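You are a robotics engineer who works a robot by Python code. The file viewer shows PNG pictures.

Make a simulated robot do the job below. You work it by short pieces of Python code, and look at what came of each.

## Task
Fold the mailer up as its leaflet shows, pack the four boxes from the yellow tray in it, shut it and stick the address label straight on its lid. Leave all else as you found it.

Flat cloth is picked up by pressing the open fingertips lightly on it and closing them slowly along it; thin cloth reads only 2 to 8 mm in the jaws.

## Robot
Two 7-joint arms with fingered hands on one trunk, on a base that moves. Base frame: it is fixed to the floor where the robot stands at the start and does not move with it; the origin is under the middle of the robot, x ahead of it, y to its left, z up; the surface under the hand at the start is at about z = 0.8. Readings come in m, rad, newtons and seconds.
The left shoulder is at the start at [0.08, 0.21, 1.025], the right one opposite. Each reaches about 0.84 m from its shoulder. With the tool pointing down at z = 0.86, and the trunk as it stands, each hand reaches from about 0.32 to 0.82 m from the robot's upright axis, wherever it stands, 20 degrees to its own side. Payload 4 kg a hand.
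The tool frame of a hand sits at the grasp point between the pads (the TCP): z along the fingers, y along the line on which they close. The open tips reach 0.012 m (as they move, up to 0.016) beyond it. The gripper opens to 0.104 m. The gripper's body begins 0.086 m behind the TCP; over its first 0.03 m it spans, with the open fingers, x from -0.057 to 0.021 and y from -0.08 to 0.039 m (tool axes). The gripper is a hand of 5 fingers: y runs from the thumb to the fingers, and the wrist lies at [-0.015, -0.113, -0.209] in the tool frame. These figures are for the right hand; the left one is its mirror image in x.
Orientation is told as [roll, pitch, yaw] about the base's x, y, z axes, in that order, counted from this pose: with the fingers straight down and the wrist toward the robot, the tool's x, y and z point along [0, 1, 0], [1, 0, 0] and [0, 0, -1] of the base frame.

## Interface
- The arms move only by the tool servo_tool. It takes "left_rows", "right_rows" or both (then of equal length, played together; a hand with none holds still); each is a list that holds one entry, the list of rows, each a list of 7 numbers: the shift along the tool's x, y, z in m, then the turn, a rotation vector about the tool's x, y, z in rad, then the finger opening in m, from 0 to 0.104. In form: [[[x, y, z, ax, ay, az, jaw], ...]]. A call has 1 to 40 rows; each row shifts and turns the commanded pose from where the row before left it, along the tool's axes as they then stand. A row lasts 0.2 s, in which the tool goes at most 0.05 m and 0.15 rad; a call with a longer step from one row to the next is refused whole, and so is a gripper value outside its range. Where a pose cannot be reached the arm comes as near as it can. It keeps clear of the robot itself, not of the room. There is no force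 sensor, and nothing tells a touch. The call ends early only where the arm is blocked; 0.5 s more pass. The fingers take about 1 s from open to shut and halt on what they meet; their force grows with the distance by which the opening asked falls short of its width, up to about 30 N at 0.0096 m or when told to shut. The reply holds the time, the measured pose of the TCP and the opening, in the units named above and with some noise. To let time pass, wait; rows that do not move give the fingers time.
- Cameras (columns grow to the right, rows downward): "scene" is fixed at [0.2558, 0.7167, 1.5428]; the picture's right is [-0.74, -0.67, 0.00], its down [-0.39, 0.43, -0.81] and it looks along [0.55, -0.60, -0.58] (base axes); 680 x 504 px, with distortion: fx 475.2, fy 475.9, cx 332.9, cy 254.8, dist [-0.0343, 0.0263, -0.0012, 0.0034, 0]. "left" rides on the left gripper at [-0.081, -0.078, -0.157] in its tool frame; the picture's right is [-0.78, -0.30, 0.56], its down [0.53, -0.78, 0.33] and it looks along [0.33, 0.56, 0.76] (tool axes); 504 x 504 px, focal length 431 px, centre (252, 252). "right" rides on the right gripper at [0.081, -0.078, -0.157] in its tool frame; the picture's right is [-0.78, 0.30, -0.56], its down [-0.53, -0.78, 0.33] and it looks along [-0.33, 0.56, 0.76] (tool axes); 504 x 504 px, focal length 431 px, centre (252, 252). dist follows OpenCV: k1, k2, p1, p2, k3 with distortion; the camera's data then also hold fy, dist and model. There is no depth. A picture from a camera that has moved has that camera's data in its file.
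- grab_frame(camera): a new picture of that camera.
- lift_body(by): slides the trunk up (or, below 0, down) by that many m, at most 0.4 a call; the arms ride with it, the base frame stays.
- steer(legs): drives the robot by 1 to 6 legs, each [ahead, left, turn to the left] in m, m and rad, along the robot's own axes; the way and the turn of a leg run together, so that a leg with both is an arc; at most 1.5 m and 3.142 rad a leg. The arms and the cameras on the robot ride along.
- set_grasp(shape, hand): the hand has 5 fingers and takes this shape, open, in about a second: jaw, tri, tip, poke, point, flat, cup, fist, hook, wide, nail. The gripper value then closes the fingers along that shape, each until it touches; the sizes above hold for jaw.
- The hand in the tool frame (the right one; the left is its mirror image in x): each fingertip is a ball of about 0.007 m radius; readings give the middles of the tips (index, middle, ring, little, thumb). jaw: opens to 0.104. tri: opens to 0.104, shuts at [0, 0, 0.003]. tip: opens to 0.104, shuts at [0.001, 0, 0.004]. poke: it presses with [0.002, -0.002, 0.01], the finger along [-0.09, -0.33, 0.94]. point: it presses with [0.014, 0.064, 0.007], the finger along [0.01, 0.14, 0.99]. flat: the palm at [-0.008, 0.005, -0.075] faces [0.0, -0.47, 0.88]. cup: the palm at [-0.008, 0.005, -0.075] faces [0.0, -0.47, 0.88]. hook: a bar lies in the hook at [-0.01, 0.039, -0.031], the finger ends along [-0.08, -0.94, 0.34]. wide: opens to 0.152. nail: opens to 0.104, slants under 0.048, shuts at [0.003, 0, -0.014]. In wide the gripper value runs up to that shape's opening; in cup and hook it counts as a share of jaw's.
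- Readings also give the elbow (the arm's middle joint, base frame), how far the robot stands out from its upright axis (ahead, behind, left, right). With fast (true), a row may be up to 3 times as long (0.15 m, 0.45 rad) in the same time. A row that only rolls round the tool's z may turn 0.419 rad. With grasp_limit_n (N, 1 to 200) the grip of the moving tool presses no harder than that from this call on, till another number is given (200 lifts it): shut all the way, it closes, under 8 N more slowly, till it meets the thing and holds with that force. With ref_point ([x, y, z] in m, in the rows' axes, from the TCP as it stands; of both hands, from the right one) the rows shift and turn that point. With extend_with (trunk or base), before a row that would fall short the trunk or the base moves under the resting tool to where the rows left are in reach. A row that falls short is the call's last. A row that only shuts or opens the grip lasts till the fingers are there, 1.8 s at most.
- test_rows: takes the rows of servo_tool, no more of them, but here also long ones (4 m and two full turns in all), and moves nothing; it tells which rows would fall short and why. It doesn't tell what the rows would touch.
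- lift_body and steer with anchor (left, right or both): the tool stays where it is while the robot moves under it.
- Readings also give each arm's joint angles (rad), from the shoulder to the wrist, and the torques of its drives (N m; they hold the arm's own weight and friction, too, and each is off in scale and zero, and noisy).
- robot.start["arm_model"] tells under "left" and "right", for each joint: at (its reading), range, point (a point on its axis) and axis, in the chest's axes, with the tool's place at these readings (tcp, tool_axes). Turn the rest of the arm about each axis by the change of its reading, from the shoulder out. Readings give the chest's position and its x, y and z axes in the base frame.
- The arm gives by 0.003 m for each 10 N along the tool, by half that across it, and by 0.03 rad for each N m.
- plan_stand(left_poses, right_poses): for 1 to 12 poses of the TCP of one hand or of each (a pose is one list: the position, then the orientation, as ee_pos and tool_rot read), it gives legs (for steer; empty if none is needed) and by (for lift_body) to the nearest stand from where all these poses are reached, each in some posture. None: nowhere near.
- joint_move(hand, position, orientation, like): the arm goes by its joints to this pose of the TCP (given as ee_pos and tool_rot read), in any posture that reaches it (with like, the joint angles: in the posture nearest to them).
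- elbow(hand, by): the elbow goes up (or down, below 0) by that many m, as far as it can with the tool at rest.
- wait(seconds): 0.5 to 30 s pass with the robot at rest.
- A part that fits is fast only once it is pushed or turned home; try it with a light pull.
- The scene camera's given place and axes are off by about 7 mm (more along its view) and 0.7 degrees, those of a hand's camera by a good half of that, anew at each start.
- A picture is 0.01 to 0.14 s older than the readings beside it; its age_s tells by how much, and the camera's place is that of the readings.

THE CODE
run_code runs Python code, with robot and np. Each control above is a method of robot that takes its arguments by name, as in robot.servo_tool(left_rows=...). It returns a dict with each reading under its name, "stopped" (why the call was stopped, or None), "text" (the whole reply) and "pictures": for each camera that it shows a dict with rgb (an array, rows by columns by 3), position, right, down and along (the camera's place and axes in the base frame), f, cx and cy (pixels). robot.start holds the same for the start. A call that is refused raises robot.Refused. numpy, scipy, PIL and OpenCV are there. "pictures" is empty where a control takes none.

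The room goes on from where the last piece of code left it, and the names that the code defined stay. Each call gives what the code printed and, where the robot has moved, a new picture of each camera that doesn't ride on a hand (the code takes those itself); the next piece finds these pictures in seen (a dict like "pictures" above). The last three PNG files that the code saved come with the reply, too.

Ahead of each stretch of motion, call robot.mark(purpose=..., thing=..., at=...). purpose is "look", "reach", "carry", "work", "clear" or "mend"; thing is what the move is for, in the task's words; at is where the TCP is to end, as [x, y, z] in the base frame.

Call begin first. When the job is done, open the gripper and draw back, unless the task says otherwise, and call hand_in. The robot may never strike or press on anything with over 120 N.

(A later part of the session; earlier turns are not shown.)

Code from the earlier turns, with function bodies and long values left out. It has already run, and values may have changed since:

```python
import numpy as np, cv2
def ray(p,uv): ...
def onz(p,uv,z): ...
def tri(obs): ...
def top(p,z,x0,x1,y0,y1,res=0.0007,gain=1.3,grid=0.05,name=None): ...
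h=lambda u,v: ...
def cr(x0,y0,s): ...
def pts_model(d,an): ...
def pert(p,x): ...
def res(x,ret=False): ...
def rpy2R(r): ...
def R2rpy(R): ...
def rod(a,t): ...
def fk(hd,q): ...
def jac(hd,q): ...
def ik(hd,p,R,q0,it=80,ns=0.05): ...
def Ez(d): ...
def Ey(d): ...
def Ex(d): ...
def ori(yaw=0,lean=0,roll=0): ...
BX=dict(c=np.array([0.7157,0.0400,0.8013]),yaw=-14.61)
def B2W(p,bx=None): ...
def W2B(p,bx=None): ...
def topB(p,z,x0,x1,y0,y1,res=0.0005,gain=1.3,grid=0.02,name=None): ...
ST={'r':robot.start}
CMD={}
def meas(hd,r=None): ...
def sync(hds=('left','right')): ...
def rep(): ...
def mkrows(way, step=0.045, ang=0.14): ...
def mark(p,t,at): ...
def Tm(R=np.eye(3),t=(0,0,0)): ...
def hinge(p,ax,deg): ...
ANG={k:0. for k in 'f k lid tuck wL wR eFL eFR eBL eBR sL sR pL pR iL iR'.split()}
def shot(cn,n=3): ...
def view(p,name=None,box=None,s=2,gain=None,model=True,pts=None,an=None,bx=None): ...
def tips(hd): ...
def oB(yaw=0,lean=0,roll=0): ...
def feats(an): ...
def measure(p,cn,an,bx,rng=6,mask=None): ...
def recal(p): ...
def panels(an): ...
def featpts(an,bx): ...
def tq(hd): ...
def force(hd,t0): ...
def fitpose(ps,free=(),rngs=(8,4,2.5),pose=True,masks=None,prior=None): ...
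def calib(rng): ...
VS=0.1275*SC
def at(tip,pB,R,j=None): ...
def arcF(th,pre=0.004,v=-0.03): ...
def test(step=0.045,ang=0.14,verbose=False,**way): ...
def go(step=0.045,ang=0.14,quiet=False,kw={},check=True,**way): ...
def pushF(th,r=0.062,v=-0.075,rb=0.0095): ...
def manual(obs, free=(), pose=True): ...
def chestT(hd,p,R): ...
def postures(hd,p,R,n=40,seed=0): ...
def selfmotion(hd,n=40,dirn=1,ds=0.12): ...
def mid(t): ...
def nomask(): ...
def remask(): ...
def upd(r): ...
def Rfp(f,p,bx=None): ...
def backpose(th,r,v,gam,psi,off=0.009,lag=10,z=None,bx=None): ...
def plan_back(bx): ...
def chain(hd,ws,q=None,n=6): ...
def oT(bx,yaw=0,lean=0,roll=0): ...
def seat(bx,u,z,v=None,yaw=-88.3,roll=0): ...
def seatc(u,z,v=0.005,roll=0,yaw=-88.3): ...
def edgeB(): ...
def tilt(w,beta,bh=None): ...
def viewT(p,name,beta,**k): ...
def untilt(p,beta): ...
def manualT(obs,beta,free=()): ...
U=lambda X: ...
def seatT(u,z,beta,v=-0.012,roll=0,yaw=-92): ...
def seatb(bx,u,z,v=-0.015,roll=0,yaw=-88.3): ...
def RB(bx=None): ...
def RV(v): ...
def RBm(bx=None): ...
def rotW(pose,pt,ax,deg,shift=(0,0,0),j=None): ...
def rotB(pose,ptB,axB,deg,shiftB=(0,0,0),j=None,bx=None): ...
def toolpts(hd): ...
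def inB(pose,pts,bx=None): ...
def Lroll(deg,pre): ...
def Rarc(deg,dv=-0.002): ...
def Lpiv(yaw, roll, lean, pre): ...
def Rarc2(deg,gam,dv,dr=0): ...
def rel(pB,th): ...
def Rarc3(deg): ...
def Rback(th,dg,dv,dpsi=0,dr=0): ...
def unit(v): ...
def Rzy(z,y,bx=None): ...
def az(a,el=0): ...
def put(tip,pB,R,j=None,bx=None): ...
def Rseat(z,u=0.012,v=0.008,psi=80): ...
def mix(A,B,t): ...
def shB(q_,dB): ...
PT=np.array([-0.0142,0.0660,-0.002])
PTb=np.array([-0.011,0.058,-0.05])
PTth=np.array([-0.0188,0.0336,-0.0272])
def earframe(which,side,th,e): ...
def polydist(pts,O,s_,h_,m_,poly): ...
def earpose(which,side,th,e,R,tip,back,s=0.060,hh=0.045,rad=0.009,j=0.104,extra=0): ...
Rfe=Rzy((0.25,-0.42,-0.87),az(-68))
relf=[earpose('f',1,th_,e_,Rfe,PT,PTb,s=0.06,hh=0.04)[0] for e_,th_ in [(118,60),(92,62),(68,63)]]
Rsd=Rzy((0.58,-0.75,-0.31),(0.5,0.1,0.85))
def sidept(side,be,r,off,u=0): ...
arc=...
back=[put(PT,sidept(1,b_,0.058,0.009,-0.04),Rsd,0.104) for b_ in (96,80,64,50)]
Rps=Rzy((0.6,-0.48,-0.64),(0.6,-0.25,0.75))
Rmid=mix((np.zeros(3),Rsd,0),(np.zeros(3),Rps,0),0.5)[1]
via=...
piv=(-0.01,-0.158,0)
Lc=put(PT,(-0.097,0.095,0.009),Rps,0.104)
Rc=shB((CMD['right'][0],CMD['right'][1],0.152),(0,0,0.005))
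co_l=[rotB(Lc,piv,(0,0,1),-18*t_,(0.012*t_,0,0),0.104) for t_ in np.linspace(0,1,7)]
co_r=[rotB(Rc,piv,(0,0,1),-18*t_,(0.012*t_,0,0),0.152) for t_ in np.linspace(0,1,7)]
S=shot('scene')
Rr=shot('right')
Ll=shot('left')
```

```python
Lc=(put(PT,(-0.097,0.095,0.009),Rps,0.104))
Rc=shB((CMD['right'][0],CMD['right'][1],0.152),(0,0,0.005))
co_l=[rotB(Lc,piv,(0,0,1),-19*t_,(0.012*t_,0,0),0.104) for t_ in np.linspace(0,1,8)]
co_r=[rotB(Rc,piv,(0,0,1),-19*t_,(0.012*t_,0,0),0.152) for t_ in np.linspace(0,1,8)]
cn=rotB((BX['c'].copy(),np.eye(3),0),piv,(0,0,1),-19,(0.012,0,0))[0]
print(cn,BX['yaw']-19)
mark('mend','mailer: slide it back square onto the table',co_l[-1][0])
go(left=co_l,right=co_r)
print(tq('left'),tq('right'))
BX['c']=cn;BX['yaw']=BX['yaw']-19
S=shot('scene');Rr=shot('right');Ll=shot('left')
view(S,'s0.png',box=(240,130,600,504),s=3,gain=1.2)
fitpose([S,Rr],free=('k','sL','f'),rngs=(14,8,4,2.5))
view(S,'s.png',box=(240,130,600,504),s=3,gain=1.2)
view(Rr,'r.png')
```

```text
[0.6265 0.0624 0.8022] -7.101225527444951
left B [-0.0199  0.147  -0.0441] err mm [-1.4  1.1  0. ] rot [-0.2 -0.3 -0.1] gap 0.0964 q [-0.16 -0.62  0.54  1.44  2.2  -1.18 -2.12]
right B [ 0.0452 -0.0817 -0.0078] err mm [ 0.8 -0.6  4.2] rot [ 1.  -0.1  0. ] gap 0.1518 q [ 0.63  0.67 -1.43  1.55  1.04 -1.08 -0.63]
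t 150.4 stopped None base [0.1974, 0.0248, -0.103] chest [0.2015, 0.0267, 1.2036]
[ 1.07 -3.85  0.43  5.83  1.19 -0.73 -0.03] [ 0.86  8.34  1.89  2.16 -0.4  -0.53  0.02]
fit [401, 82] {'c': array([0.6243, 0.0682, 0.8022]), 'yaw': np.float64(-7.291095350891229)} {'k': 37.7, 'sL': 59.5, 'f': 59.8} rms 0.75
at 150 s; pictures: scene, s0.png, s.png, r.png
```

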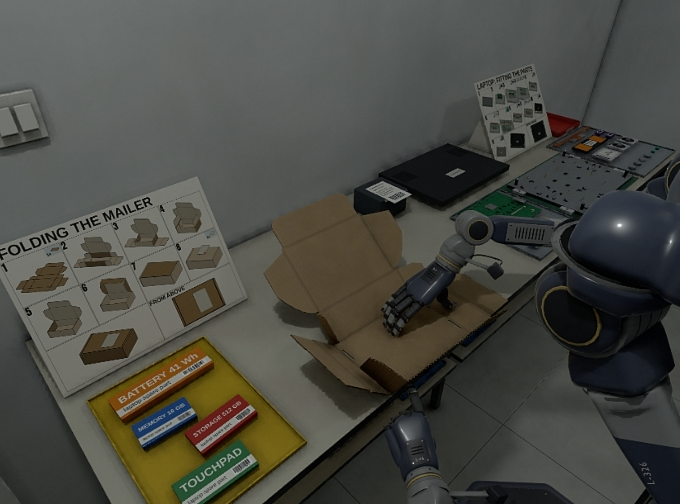

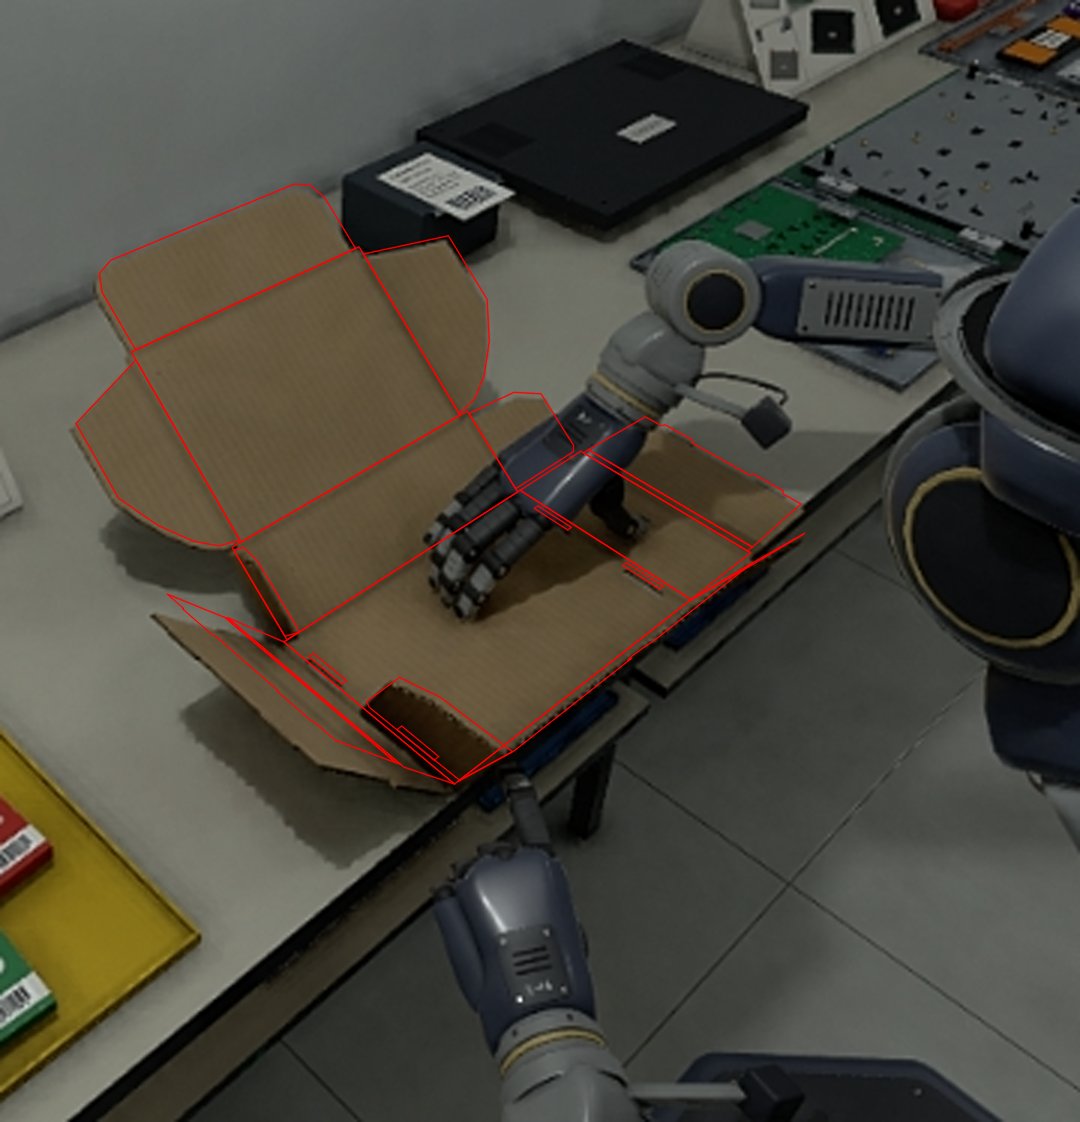

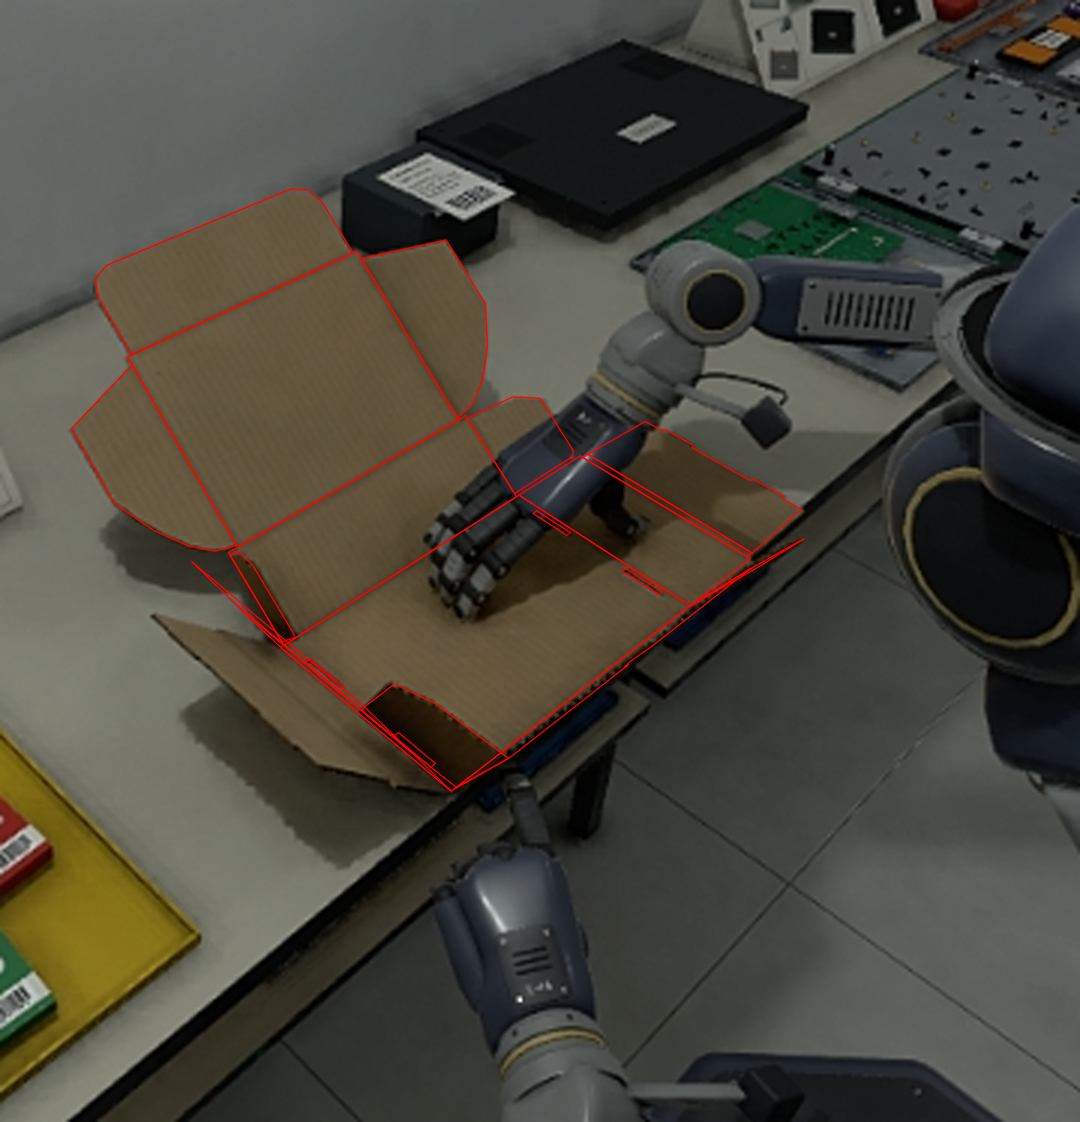

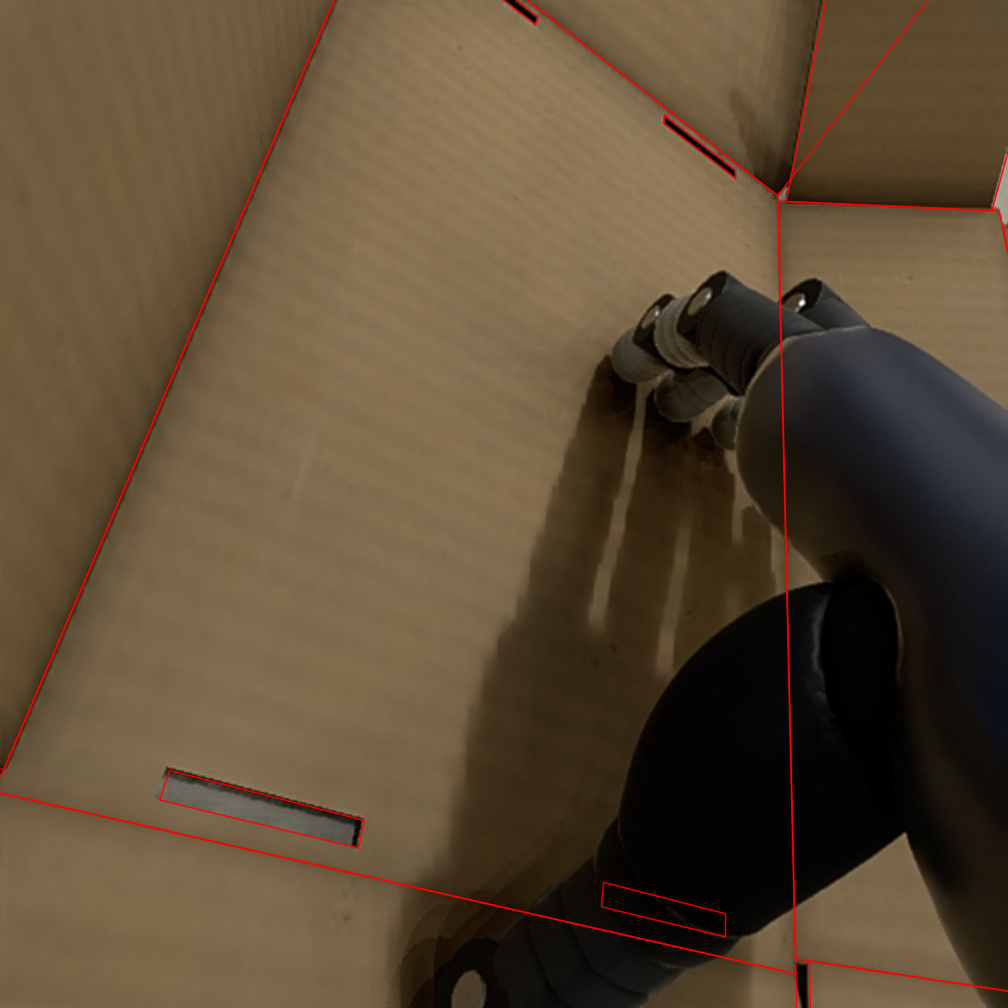

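```python
ANG['sL']=44
fitpose([S],free=('sL',),rngs=(4,2.5),pose=False)
IDXj=np.array([-0.006,0.059,0.0035]);THj=np.array([0,-0.06,0.002])
le=np.radians(20)
Rlh=Rzy((-np.sin(le)*np.cos(np.radians(-8)),-np.sin(le)*np.sin(np.radians(-8)),-np.cos(le)),az(-8))
def Lhold(u,z,v=0.045): return put(IDXj,(u,v,z),Rlh,0.104)
print(np.round(inB(Lhold(0.012,0.007),[IDXj,THj,[0.043,0.057,-0.019],[0.015,-0.113,-0.209],[-0.081,-0.078,-0.157]]),3))
pl=(CMD['left'][0].copy(),CMD['left'][1].copy(),0.104)
h1=Lhold(-0.03,0.10,0.07)
w1=[shB(pl,(-0.045,0.005,0.015)),shB(mix(pl,h1,0.3),(-0.07,0.01,0.04)),shB(mix(pl,h1,0.7),(-0.035,0,0.035)),h1]
for q_ in w1: print(np.round(inB(q_,[PT,PTth,[0.037,0.04,-0.05],[0.015,-0.113,-0.209],[-0.081,-0.078,-0.157]]),3).tolist())
Rp=shB((CMD['right'][0],CMD['right'][1],0.152),(0,0,-0.005))
print(test(left=w1+[Lhold(-0.03,0.025),Lhold(0.008,0.012)],verbose=True))
```

```text
fit [413] {'c': array([0.6243, 0.0682, 0.8022]), 'yaw': np.float64(-7.291095356596269)} {'sL': 44.8} rms 0.71
[[ 0.012  0.045  0.007]
 [-0.097  0.066  0.049]
 [ 0.025  0.093  0.029]
 [-0.073  0.078  0.266]
 [-0.072 -0.019  0.205]]
[[-0.139, 0.094, 0.024], [-0.177, 0.111, 0.016], [-0.157, 0.167, 0.028], [-0.357, 0.263, 0.017], [-0.355, 0.148, 0.024]]
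[[-0.134, 0.086, 0.081], [-0.173, 0.099, 0.088], [-0.154, 0.154, 0.103], [-0.351, 0.229, 0.172], [-0.34, 0.116, 0.158]]
[[-0.07, 0.064, 0.112], [-0.102, 0.07, 0.137], [-0.082, 0.124, 0.155], [-0.234, 0.154, 0.314], [-0.223, 0.048, 0.272]]
[[-0.023, 0.061, 0.103], [-0.045, 0.059, 0.138], [-0.024, 0.113, 0.157], [-0.115, 0.103, 0.359], [-0.114, 0.006, 0.298]]
15 rows: left hand would fall short: row 9 (row 9: the arm would meet the robot's body; short by 0.014 m and 0.087 rad; another posture of the arm reaches the last pose; with extend_with the robot looks for a place from which the rows are in reach)
False
at 150 s; pictures: scene
```

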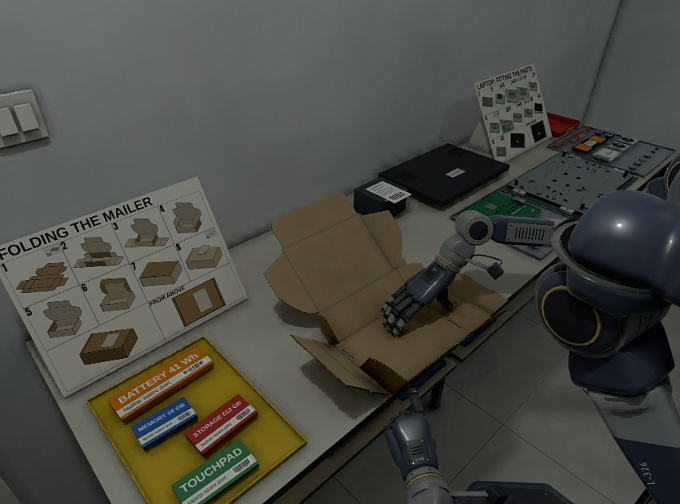

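```python
def mkhold(lean,yaw):
    le=np.radians(lean)
    return Rzy((-np.sin(le)*np.cos(np.radians(yaw)),-np.sin(le)*np.sin(np.radians(yaw)),-np.cos(le)),az(yaw))
for lean,yaw in [(20,-30),(12,-30),(12,-8),(0,-8),(0,-30),(20,-45)]:
    R_=mkhold(lean,yaw)
    uf=-0.1+0.119*np.cos(np.radians(lean))*np.cos(np.radians(yaw))
    H=lambda du,z: put(IDXj,(uf+du,0.04,z),R_,0.104)
    h1=H(-0.035,0.085)
    w1=[shB(pl,(-0.04,0.02,0.015)),shB(mix(pl,h1,0.3),(-0.05,0.04,0.04)),shB(mix(pl,h1,0.7),(-0.02,0.04,0.03)),h1]
    print(lean,yaw,test(left=w1+[H(-0.035,0.02),H(0,0.012),H(0,-0.003)],verbose=True))
print(ST['r']['left_elbow'],ST['r']['stands out'])
```

```text
16 rows: every row is in reach
20 -30 True
16 rows: every row is in reach
12 -30 True
16 rows: every row is in reach
12 -8 True
15 rows: every row is in reach
0 -8 True
13 rows: every row is in reach
0 -30 True
16 rows: every row is in reach
20 -45 True
[0.1152, 0.2696, 0.9697] [0.492, 0.27, 0.411, 0.409]
at 150 s; pictures: scene
```

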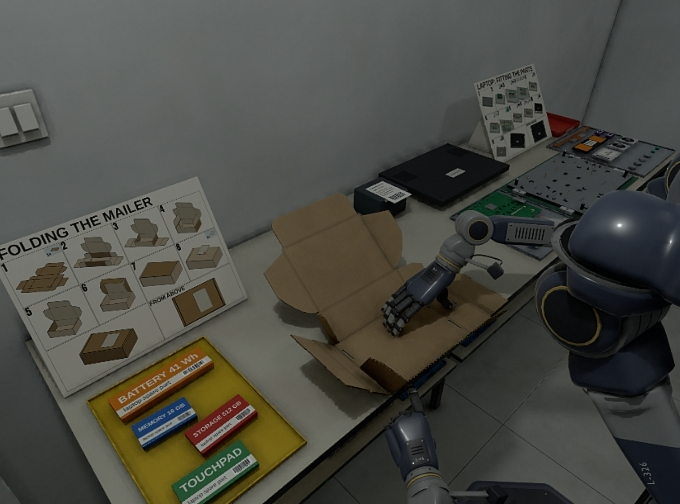

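```python
Rlh=mkhold(18,-22)
def Lhold(u,z,v=0.042): return put(IDXj,(u,v,z),Rlh,0.104)
h1=Lhold(-0.03,0.085)
w1=[shB(pl,(-0.04,0.02,0.015)),shB(mix(pl,h1,0.3),(-0.055,0.03,0.045)),shB(mix(pl,h1,0.7),(-0.025,0.03,0.04)),h1]
for q_ in w1: print(np.round(inB(q_,[PT,PTth,[0.037,0.04,-0.05],[0.015,-0.113,-0.209],[-0.081,-0.078,-0.157]]),3).tolist())
mark('reach','mailer front wall: stand it up and hold the base',Lhold(0.004,0.0)[0])
go(left=w1,right=[Rp]*4)
upd(robot.set_grasp(shape='jaw',hand='left'));CMD['left'][2]=0.104
go(left=[Lhold(-0.033,0.03),Lhold(-0.02,0.018),Lhold(0.0,0.013)])
print(tq('left'),tq('right'));print(np.round([W2B(p_) for p_ in tips('left')],4))
S=shot('scene');Rr=shot('right');Ll=shot('left')
ANG['f']=85
fitpose([S,Rr,Ll],free=('f','eFL','sL'),rngs=(10,5,2.5))
view(S,'s.png',box=(240,130,600,504),s=3,gain=1.2)
view(Rr,'r.png');view(Ll,'l.png')
```

```text
[[-0.134, 0.109, 0.024], [-0.172, 0.126, 0.016], [-0.152, 0.182, 0.028], [-0.352, 0.278, 0.017], [-0.35, 0.163, 0.024]]
[[-0.121, 0.097, 0.081], [-0.159, 0.112, 0.088], [-0.137, 0.166, 0.104], [-0.33, 0.253, 0.171], [-0.327, 0.139, 0.154]]
[[-0.063, 0.073, 0.107], [-0.095, 0.084, 0.131], [-0.067, 0.134, 0.15], [-0.217, 0.187, 0.305], [-0.223, 0.081, 0.26]]
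[[-0.025, 0.031, 0.088], [-0.048, 0.036, 0.122], [-0.015, 0.082, 0.142], [-0.113, 0.098, 0.34], [-0.133, 0.003, 0.28]]
left B [-0.0818  0.0673  0.1075] err mm [-3.  -0.9  0.9] rot [ 0.1 -0.  -0. ] gap 0.0964 q [ 0.94  0.45 -1.21  2.22  0.49 -1.98  0.18]
right B [ 0.0088 -0.075  -0.0076] err mm [0.5 1.9 9.4] rot [ 1.5 -0.5 -0. ] gap 0.1519 q [ 0.64  0.66 -1.43  1.54  1.04 -1.07 -0.65]
t 155.2 stopped None base [0.1974, 0.0248, -0.103] chest [0.2023, 0.0266, 1.2041]
left B [-0.0519  0.0655  0.0379] err mm [-3.2 -2.7  3.3] rot [ 0.3  0.5 -0.1] gap 0.1014 q [ 1.06  0.32 -1.34  2.01  0.35 -1.74  0.03]
right B [ 0.0073 -0.0761 -0.0074] err mm [-0.9  0.8  9.6] rot [ 1.4 -0.6  0. ] gap 0.1518 q [ 0.64  0.66 -1.43  1.54  1.04 -1.07 -0.64]
t 157.5 stopped None base [0.1973, 0.0248, -0.103] chest [0.1996, 0.0262, 1.204]
[ 0.93  3.04  0.69  2.04 -0.42  1.12 -0.22] [ 0.79  7.69  0.44 -0.47 -1.15 -1.1   0.  ]
[[-0.0029  0.0401  0.016 ]
 [ 0.0027  0.0548  0.0157]
 [ 0.0112  0.0703  0.0184]
 [ 0.0199  0.0833  0.0378]
 [-0.1139  0.0878  0.0619]]
fit [339, 76, 32] {'c': array([0.6239, 0.0672, 0.8022]), 'yaw': np.float64(-7.491237933880109)} {'f': 86.0, 'eFL': 76.4, 'sL': 43.7} rms 0.84
at 158 s; pictures: scene, s.png, r.png, l.png
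```

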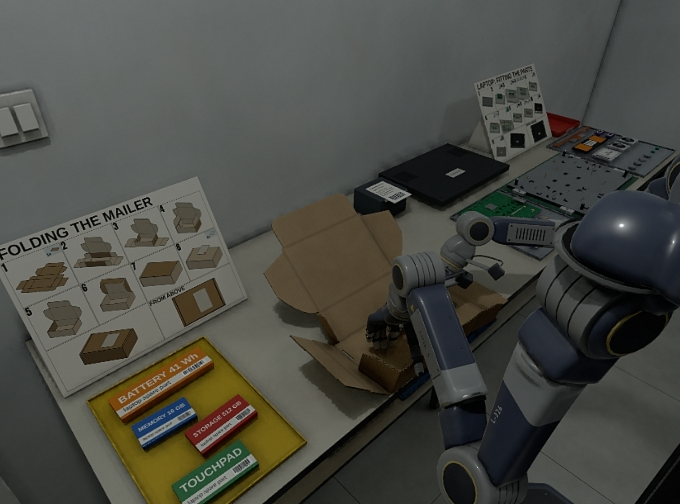

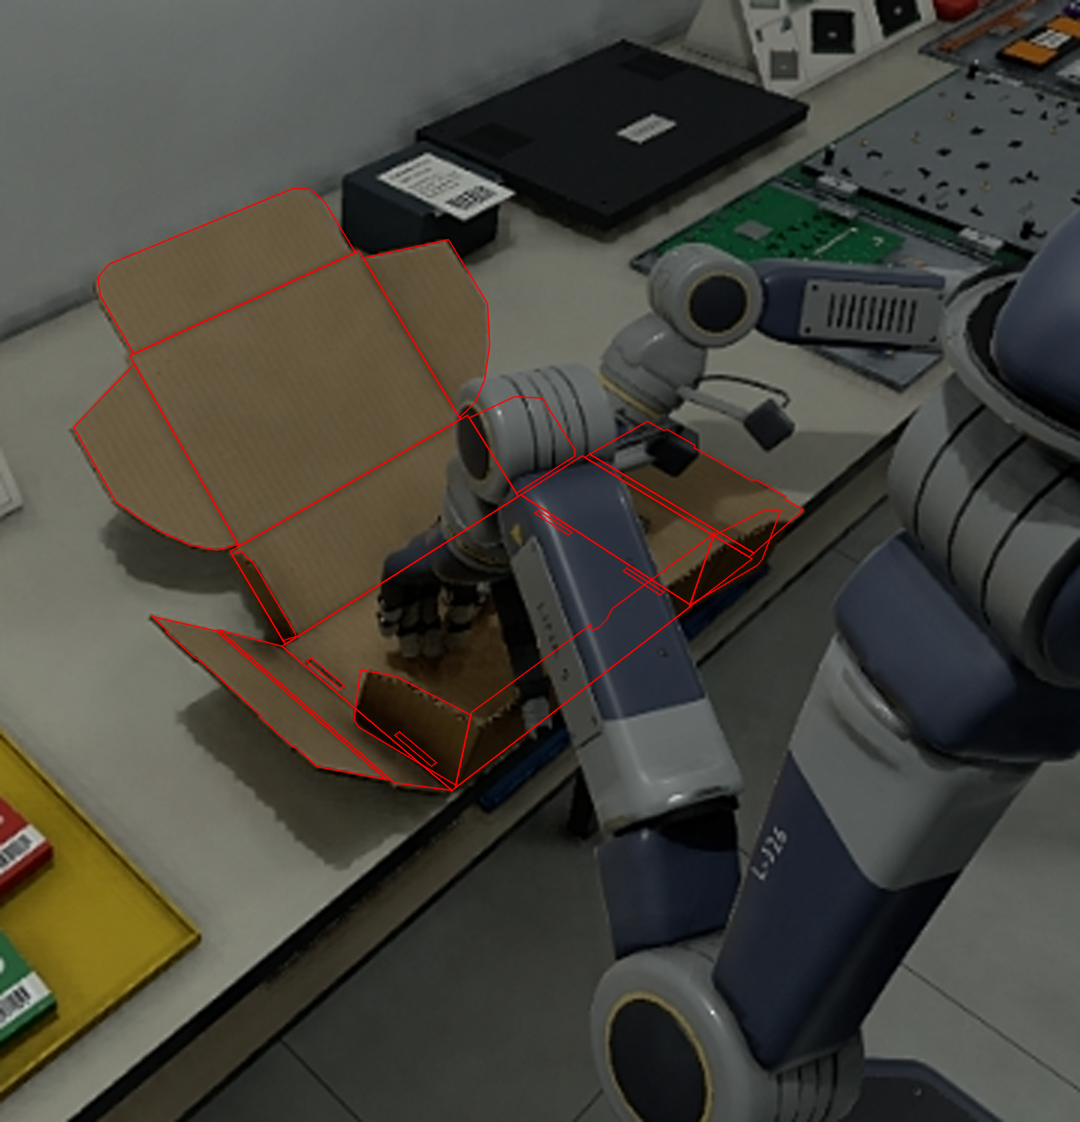

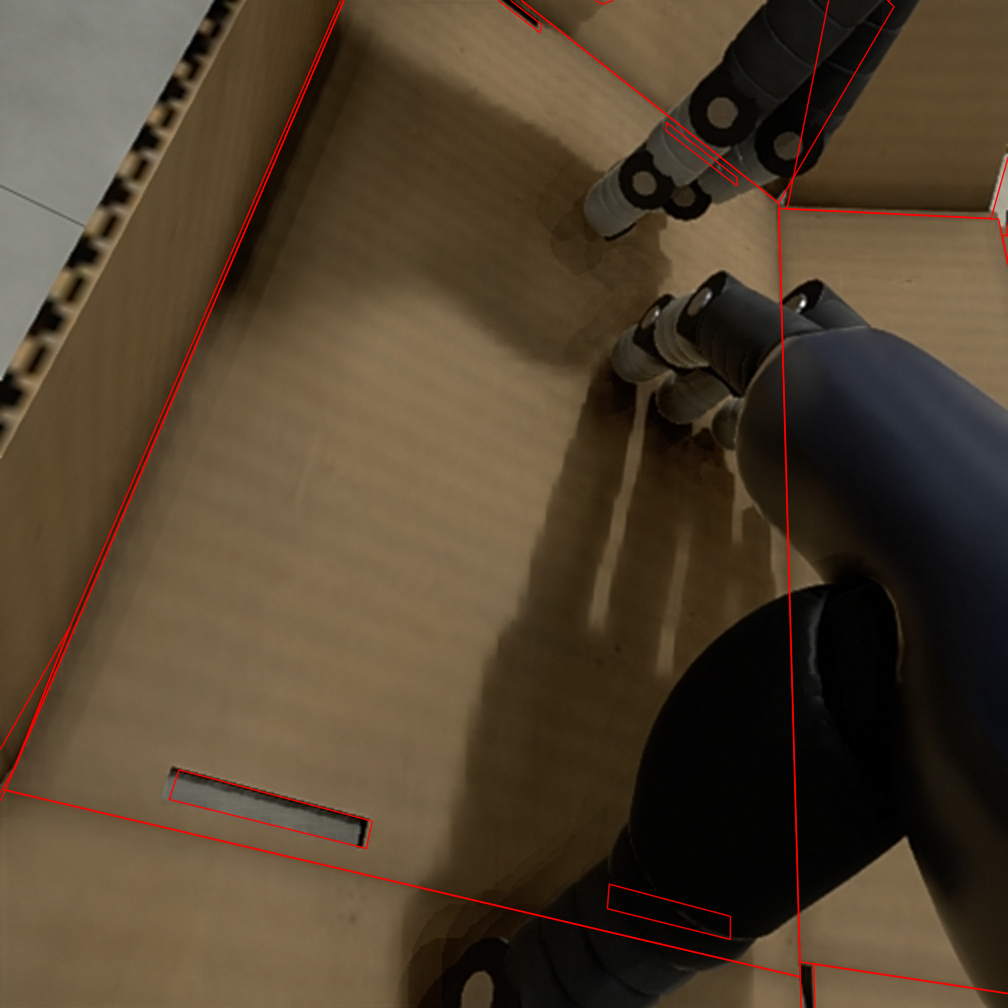

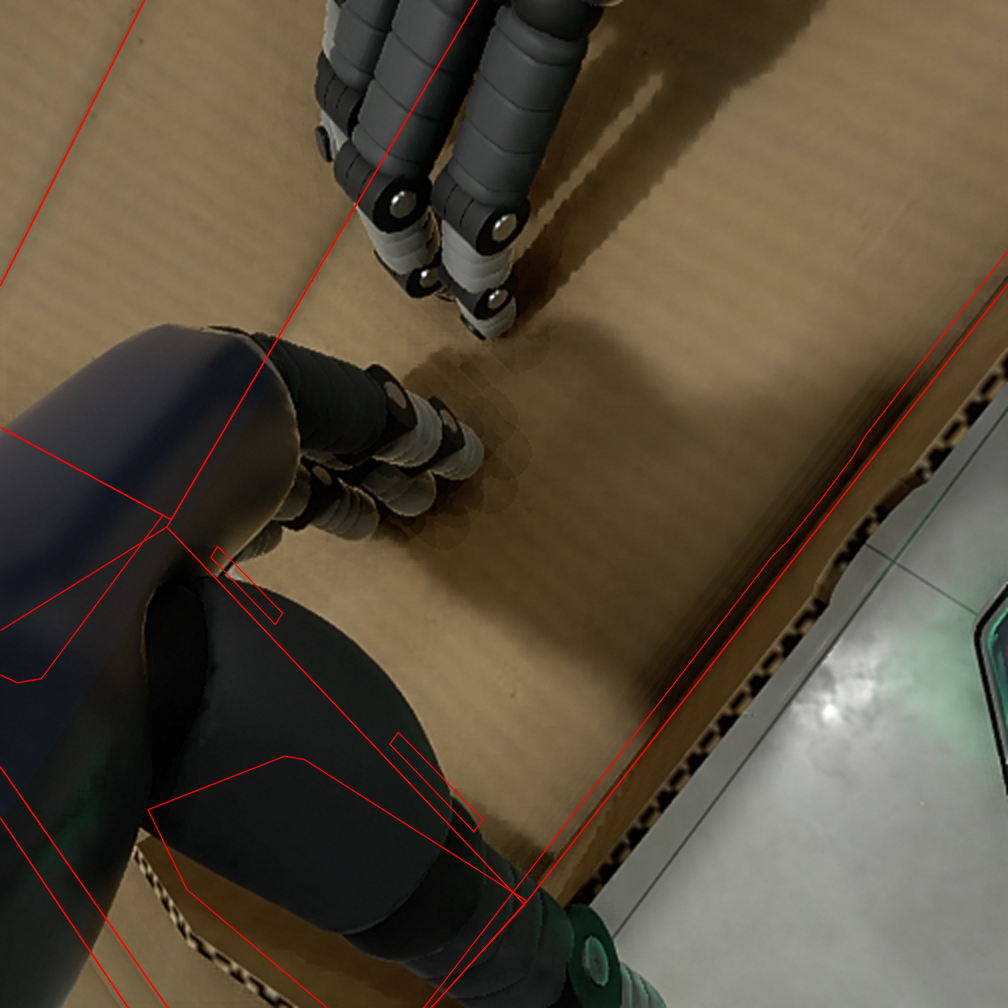

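```python
ANG['f']=75;ANG['eFL']=72
fitpose([S,Rr,Ll],free=('f','eFL'),rngs=(5,2.5))
print(ST['r']['left_elbow'],ST['r']['right_elbow'])
view(S,'s.png',box=(330,320,450,420),s=8,gain=1.5)
view(Ll,'l.png')
```

```text
fit [391, 47, 32] {'c': array([0.6243, 0.0672, 0.8022]), 'yaw': np.float64(-7.264039116585311)} {'f': 76.4, 'eFL': 72.8} rms 0.74
[0.3411, 0.314, 0.9169] [0.3831, -0.3321, 0.9643]
at 158 s; pictures: s.png, l.png
```

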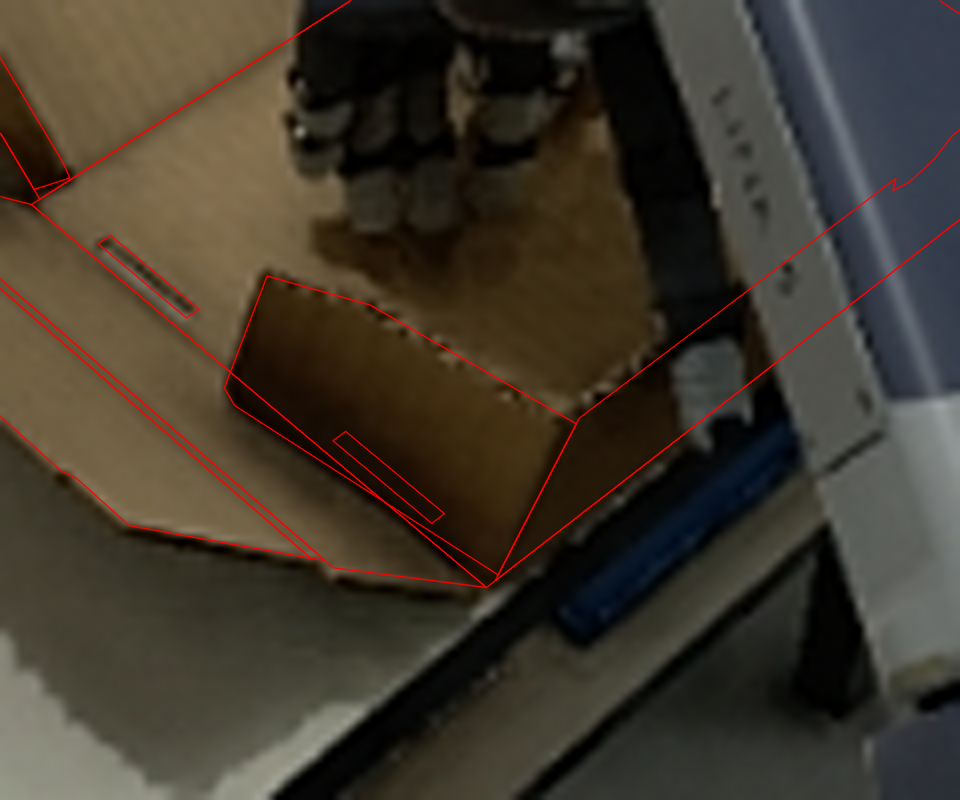

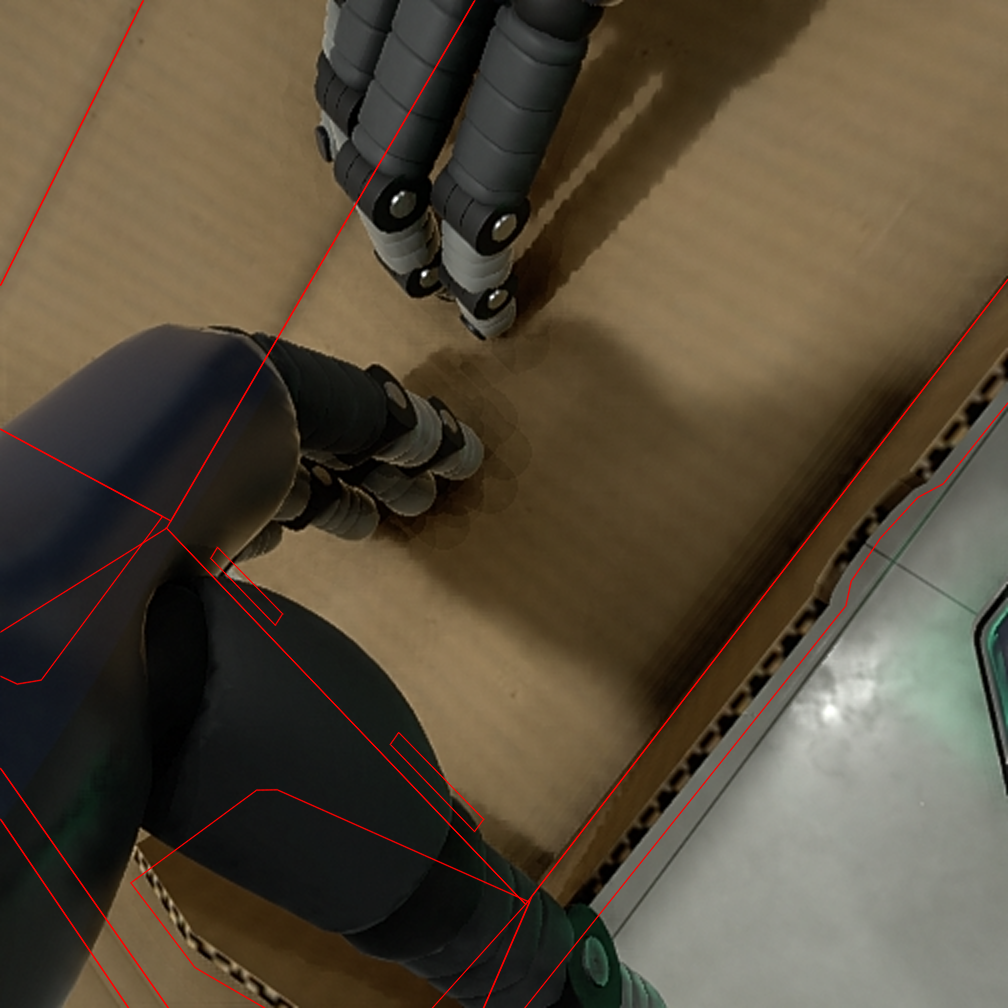

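```python
mark('work','mailer front wall: stand it up and hold the base',Lhold(0.008,-0.004)[0])
go(left=[Lhold(0.005,0.009),Lhold(0.008,0.003),Lhold(0.008,-0.004)])
print(tq('left'),tq('right'));print(np.round([W2B(p_) for p_ in tips('left')],4))
S=shot('scene');Rr=shot('right');Ll=shot('left')
ANG['f']=88;ANG['eFL']=80
fitpose([S,Rr,Ll],free=('f','eFL','sL'),rngs=(5,2.5))
view(S,'s.png',box=(270,290,450,420),s=6,gain=1.5)
view(Rr,'r.png');view(Ll,'l.png')
```

```text
left B [-0.0435  0.066   0.0297] err mm [-2.8 -2.2 12.1] rot [-0.3 -1.4 -0. ] gap 0.1012 q [ 1.09  0.29 -1.37  1.98  0.31 -1.67 -0.  ]
right B [ 0.0081 -0.0765 -0.008 ] err mm [-0.  -0.6  9. ] rot [ 1.5 -0.9 -0.5] gap 0.1519 q [ 0.64  0.66 -1.43  1.54  1.03 -1.07 -0.64]
t 158.6 stopped None base [0.1972, 0.0249, -0.103] chest [0.198, 0.0265, 1.2034]
[ 1.1   1.09 -0.5  -2.56 -0.9   2.17 -0.16] [-0.25  5.9  -0.89  1.37 -0.01 -1.63  0.02]
[[ 0.0062  0.0404  0.0095]
 [ 0.0121  0.055   0.0097]
 [ 0.0202  0.0706  0.0122]
 [ 0.0282  0.0838  0.0318]
 [-0.0979  0.0883  0.0457]]
fit [378, 67, 16] {'c': array([0.6284, 0.066 , 0.8022]), 'yaw': np.float64(-9.201934671412518)} {'f': 90.0, 'eFL': 86.0, 'sL': 43.3} rms 0.77
at 159 s; pictures: scene, s.png, r.png, l.png
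```

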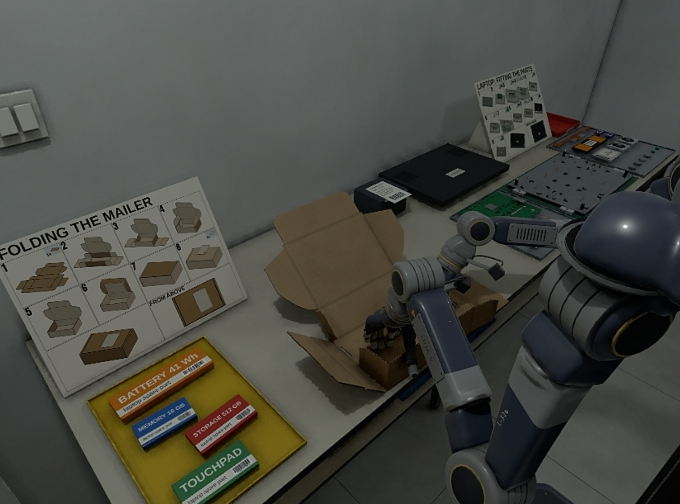

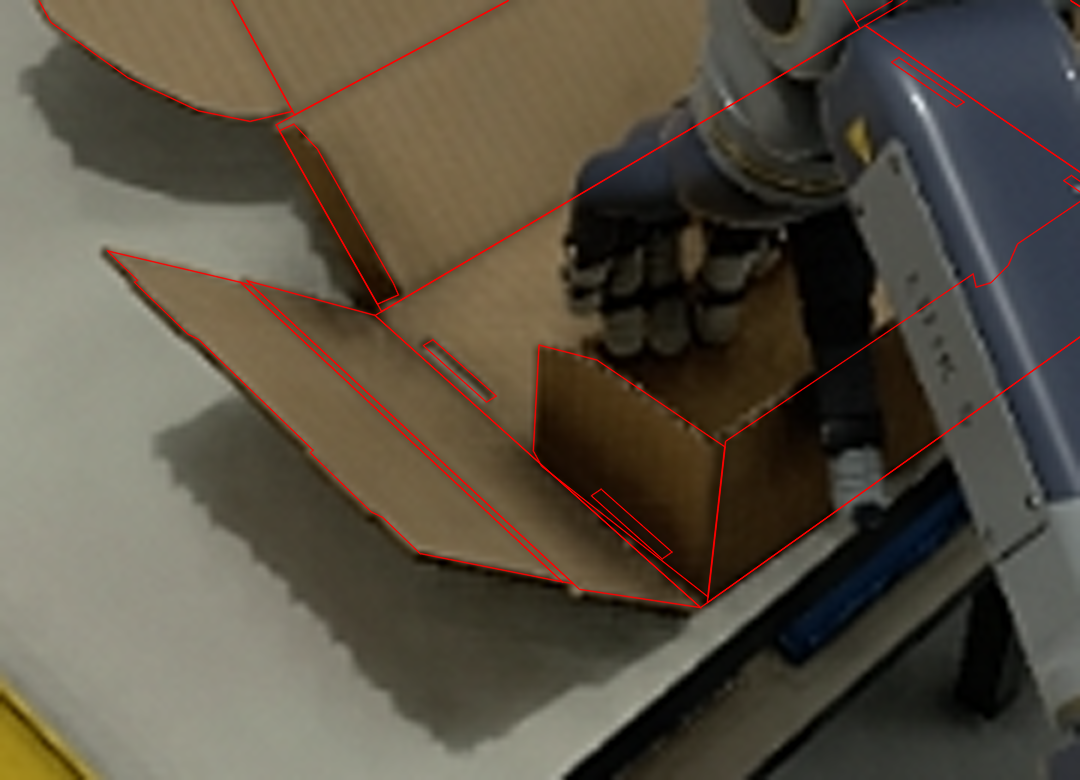

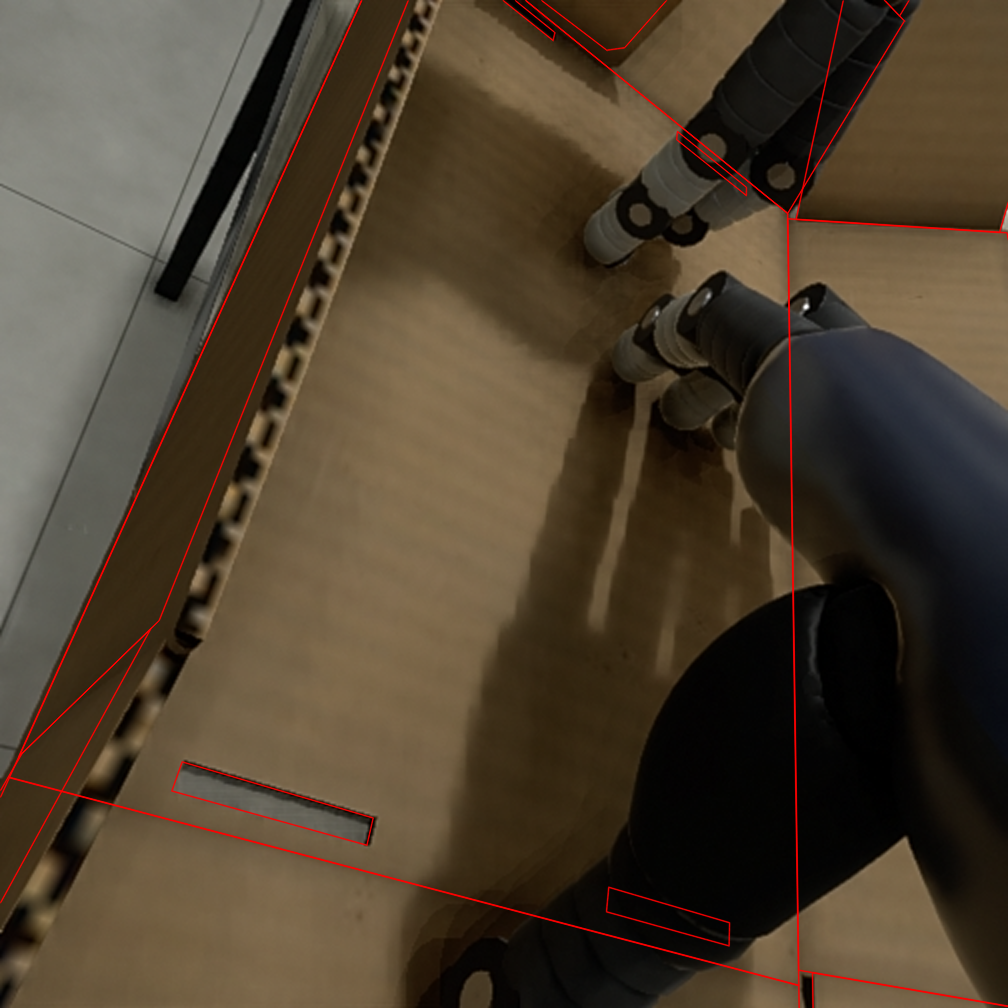

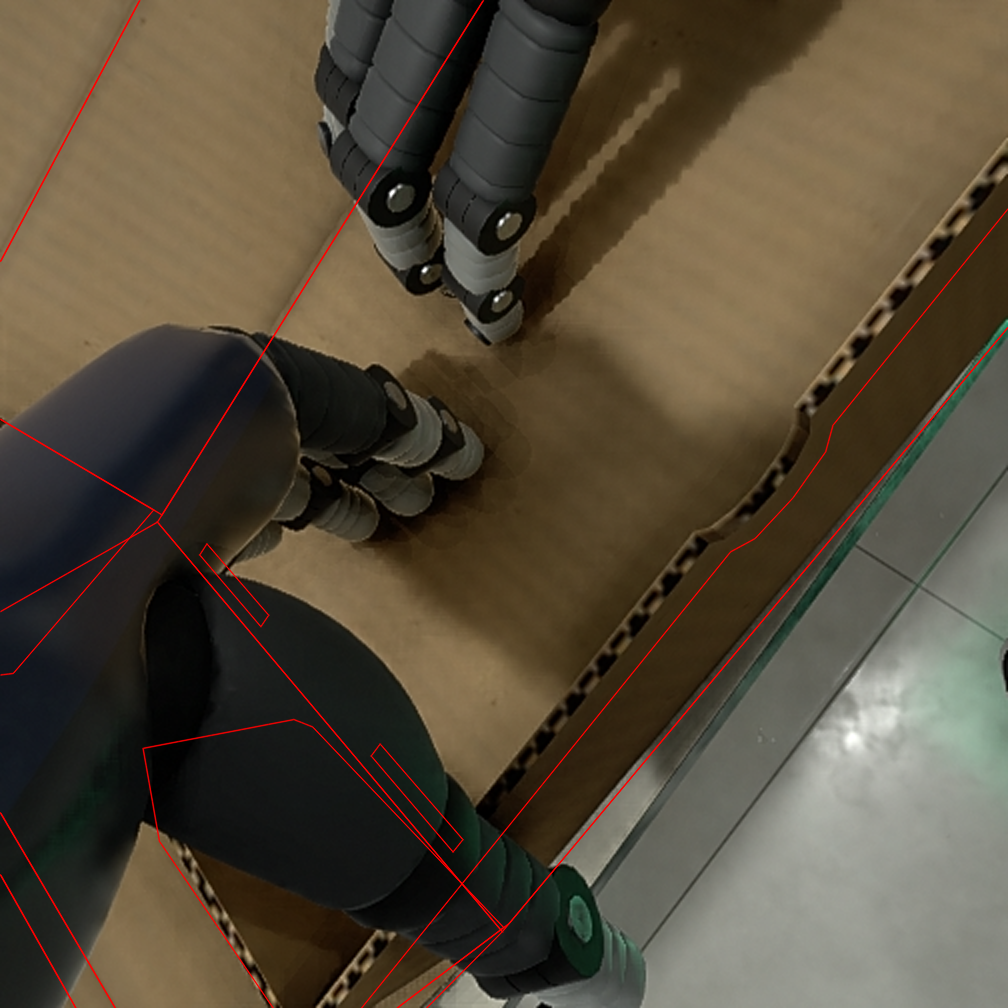

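```python
pl=(CMD['left'][0].copy(),CMD['left'][1].copy(),0.104)
mark('work','mailer front wall: hold it just upright',shB(pl,(-0.0045,0,0))[0])
go(left=[shB(pl,(-0.002,0,0.008)),shB(pl,(-0.006,0,0.007)),shB(pl,(-0.0055,0,0.0))])
print(tq('left'),tq('right'));print(np.round([W2B(p_) for p_ in tips('left')],4))
S=shot('scene');Rr=shot('right');Ll=shot('left')
ANG['f']=89
fitpose([S,Rr,Ll],free=('f',),rngs=(5,2.5))
view(Rr,'r.png');view(Ll,'l.png')
mir=np.array([-1,1,1]);mv=np.array([1,-1,1])
PTr,PTbr,PTthr=PT*mir,PTb*mir,PTth*mir
Rre_r=Rzy((0.0,0.30,-0.95),az(65));Rfe_r=Rzy((0.25,0.42,-0.87),az(68))
wk=[]
for e_,th_,hh in [(0,38,0.045),(20,43,0.045),(40,46,0.045),(60,46,0.042),(80,45,0.04),(100,43,0.04),(120,41,0.04),(135,39,0.04)]:
    q_,off=earpose('k',-1,th_,e_,Rre_r,PTr,PTbr,s=0.06,hh=hh)
    wk.append(q_)
    print(e_,round(off,4),np.round(inB(q_,[PTr,PTbr,PTthr,[-0.037,0.03,-0.045],[-0.015,-0.113,-0.209]]),3).tolist())
print(np.round(panels(ANG)['wR'],3).tolist());print(np.round(panels(ANG)['eBR'],3).tolist())
```

```text
left B [-0.052   0.0652  0.0285] err mm [ 0.8 -2.1 10.9] rot [-0.5 -2.2  0. ] gap 0.0942 q [ 1.15  0.25 -1.4   2.    0.28 -1.66 -0.04]
right B [ 0.0077 -0.076  -0.0079] err mm [ 1.2 -0.9  9.1] rot [ 1.2 -0.7 -0.9] gap 0.1519 q [ 0.64  0.66 -1.43  1.54  1.03 -1.07 -0.64]
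t 159.7 stopped None base [0.1975, 0.0248, -0.103] chest [0.1993, 0.0255, 1.2045]
[ 0.86 -0.12 -1.37 -1.79 -0.18  0.03 -0.2 ] [-0.53  5.07 -1.32  1.19 -0.09 -1.5  -0.19]
[[-0.0012  0.0413  0.0091]
 [ 0.005   0.0556  0.0093]
 [ 0.0118  0.072   0.0119]
 [ 0.0191  0.0855  0.0316]
 [-0.1008  0.0842  0.04  ]]
fit [373, 74, 39] {'c': array([0.6285, 0.0659, 0.8022]), 'yaw': np.float64(-9.151429777964116)} {'f': 89.9} rms 0.77
0 0.032 [[0.137, -0.183, 0.002], [0.136, -0.206, 0.046], [0.119, -0.216, 0.018], [0.167, -0.248, 0.027], [0.084, -0.411, 0.148]]
20 0.021 [[0.114, -0.186, 0.031], [0.113, -0.209, 0.074], [0.096, -0.22, 0.047], [0.144, -0.252, 0.056], [0.062, -0.414, 0.176]]
40 0.013 [[0.092, -0.177, 0.052], [0.092, -0.2, 0.095], [0.074, -0.211, 0.068], [0.123, -0.242, 0.077], [0.04, -0.405, 0.197]]
60 0.0095 [[0.077, -0.161, 0.063], [0.076, -0.184, 0.106], [0.059, -0.195, 0.079], [0.107, -0.226, 0.088], [0.025, -0.389, 0.208]]
80 0.0095 [[0.069, -0.143, 0.069], [0.069, -0.165, 0.112], [0.051, -0.176, 0.085], [0.1, -0.208, 0.093], [0.017, -0.371, 0.214]]
100 0.0095 [[0.07, -0.122, 0.072], [0.069, -0.144, 0.115], [0.051, -0.155, 0.088], [0.1, -0.187, 0.096], [0.017, -0.35, 0.217]]
120 0.0095 [[0.075, -0.101, 0.069], [0.074, -0.124, 0.112], [0.056, -0.135, 0.085], [0.105, -0.166, 0.094], [0.022, -0.329, 0.214]]
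135 0.0095 [[0.082, -0.087, 0.063], [0.081, -0.11, 0.107], [0.064, -0.121, 0.079], [0.112, -0.152, 0.088], [0.029, -0.315, 0.208]]
[[0.143, -0.114, 0.047], [0.14, -0.128, 0.057], [0.143, -0.141, 0.072], [0.154, -0.156, 0.093], [0.171, -0.169, 0.119], [0.217, -0.169, 0.157], [0.259, -0.114, 0.142]]
[[0.084, -0.123, 0.002], [0.085, -0.196, 0.0], [0.089, -0.2, 0.003], [0.128, -0.2, 0.034], [0.138, -0.176, 0.042], [0.14, -0.123, 0.045]]
at 161 s; pictures: scene, r.png, l.png
```

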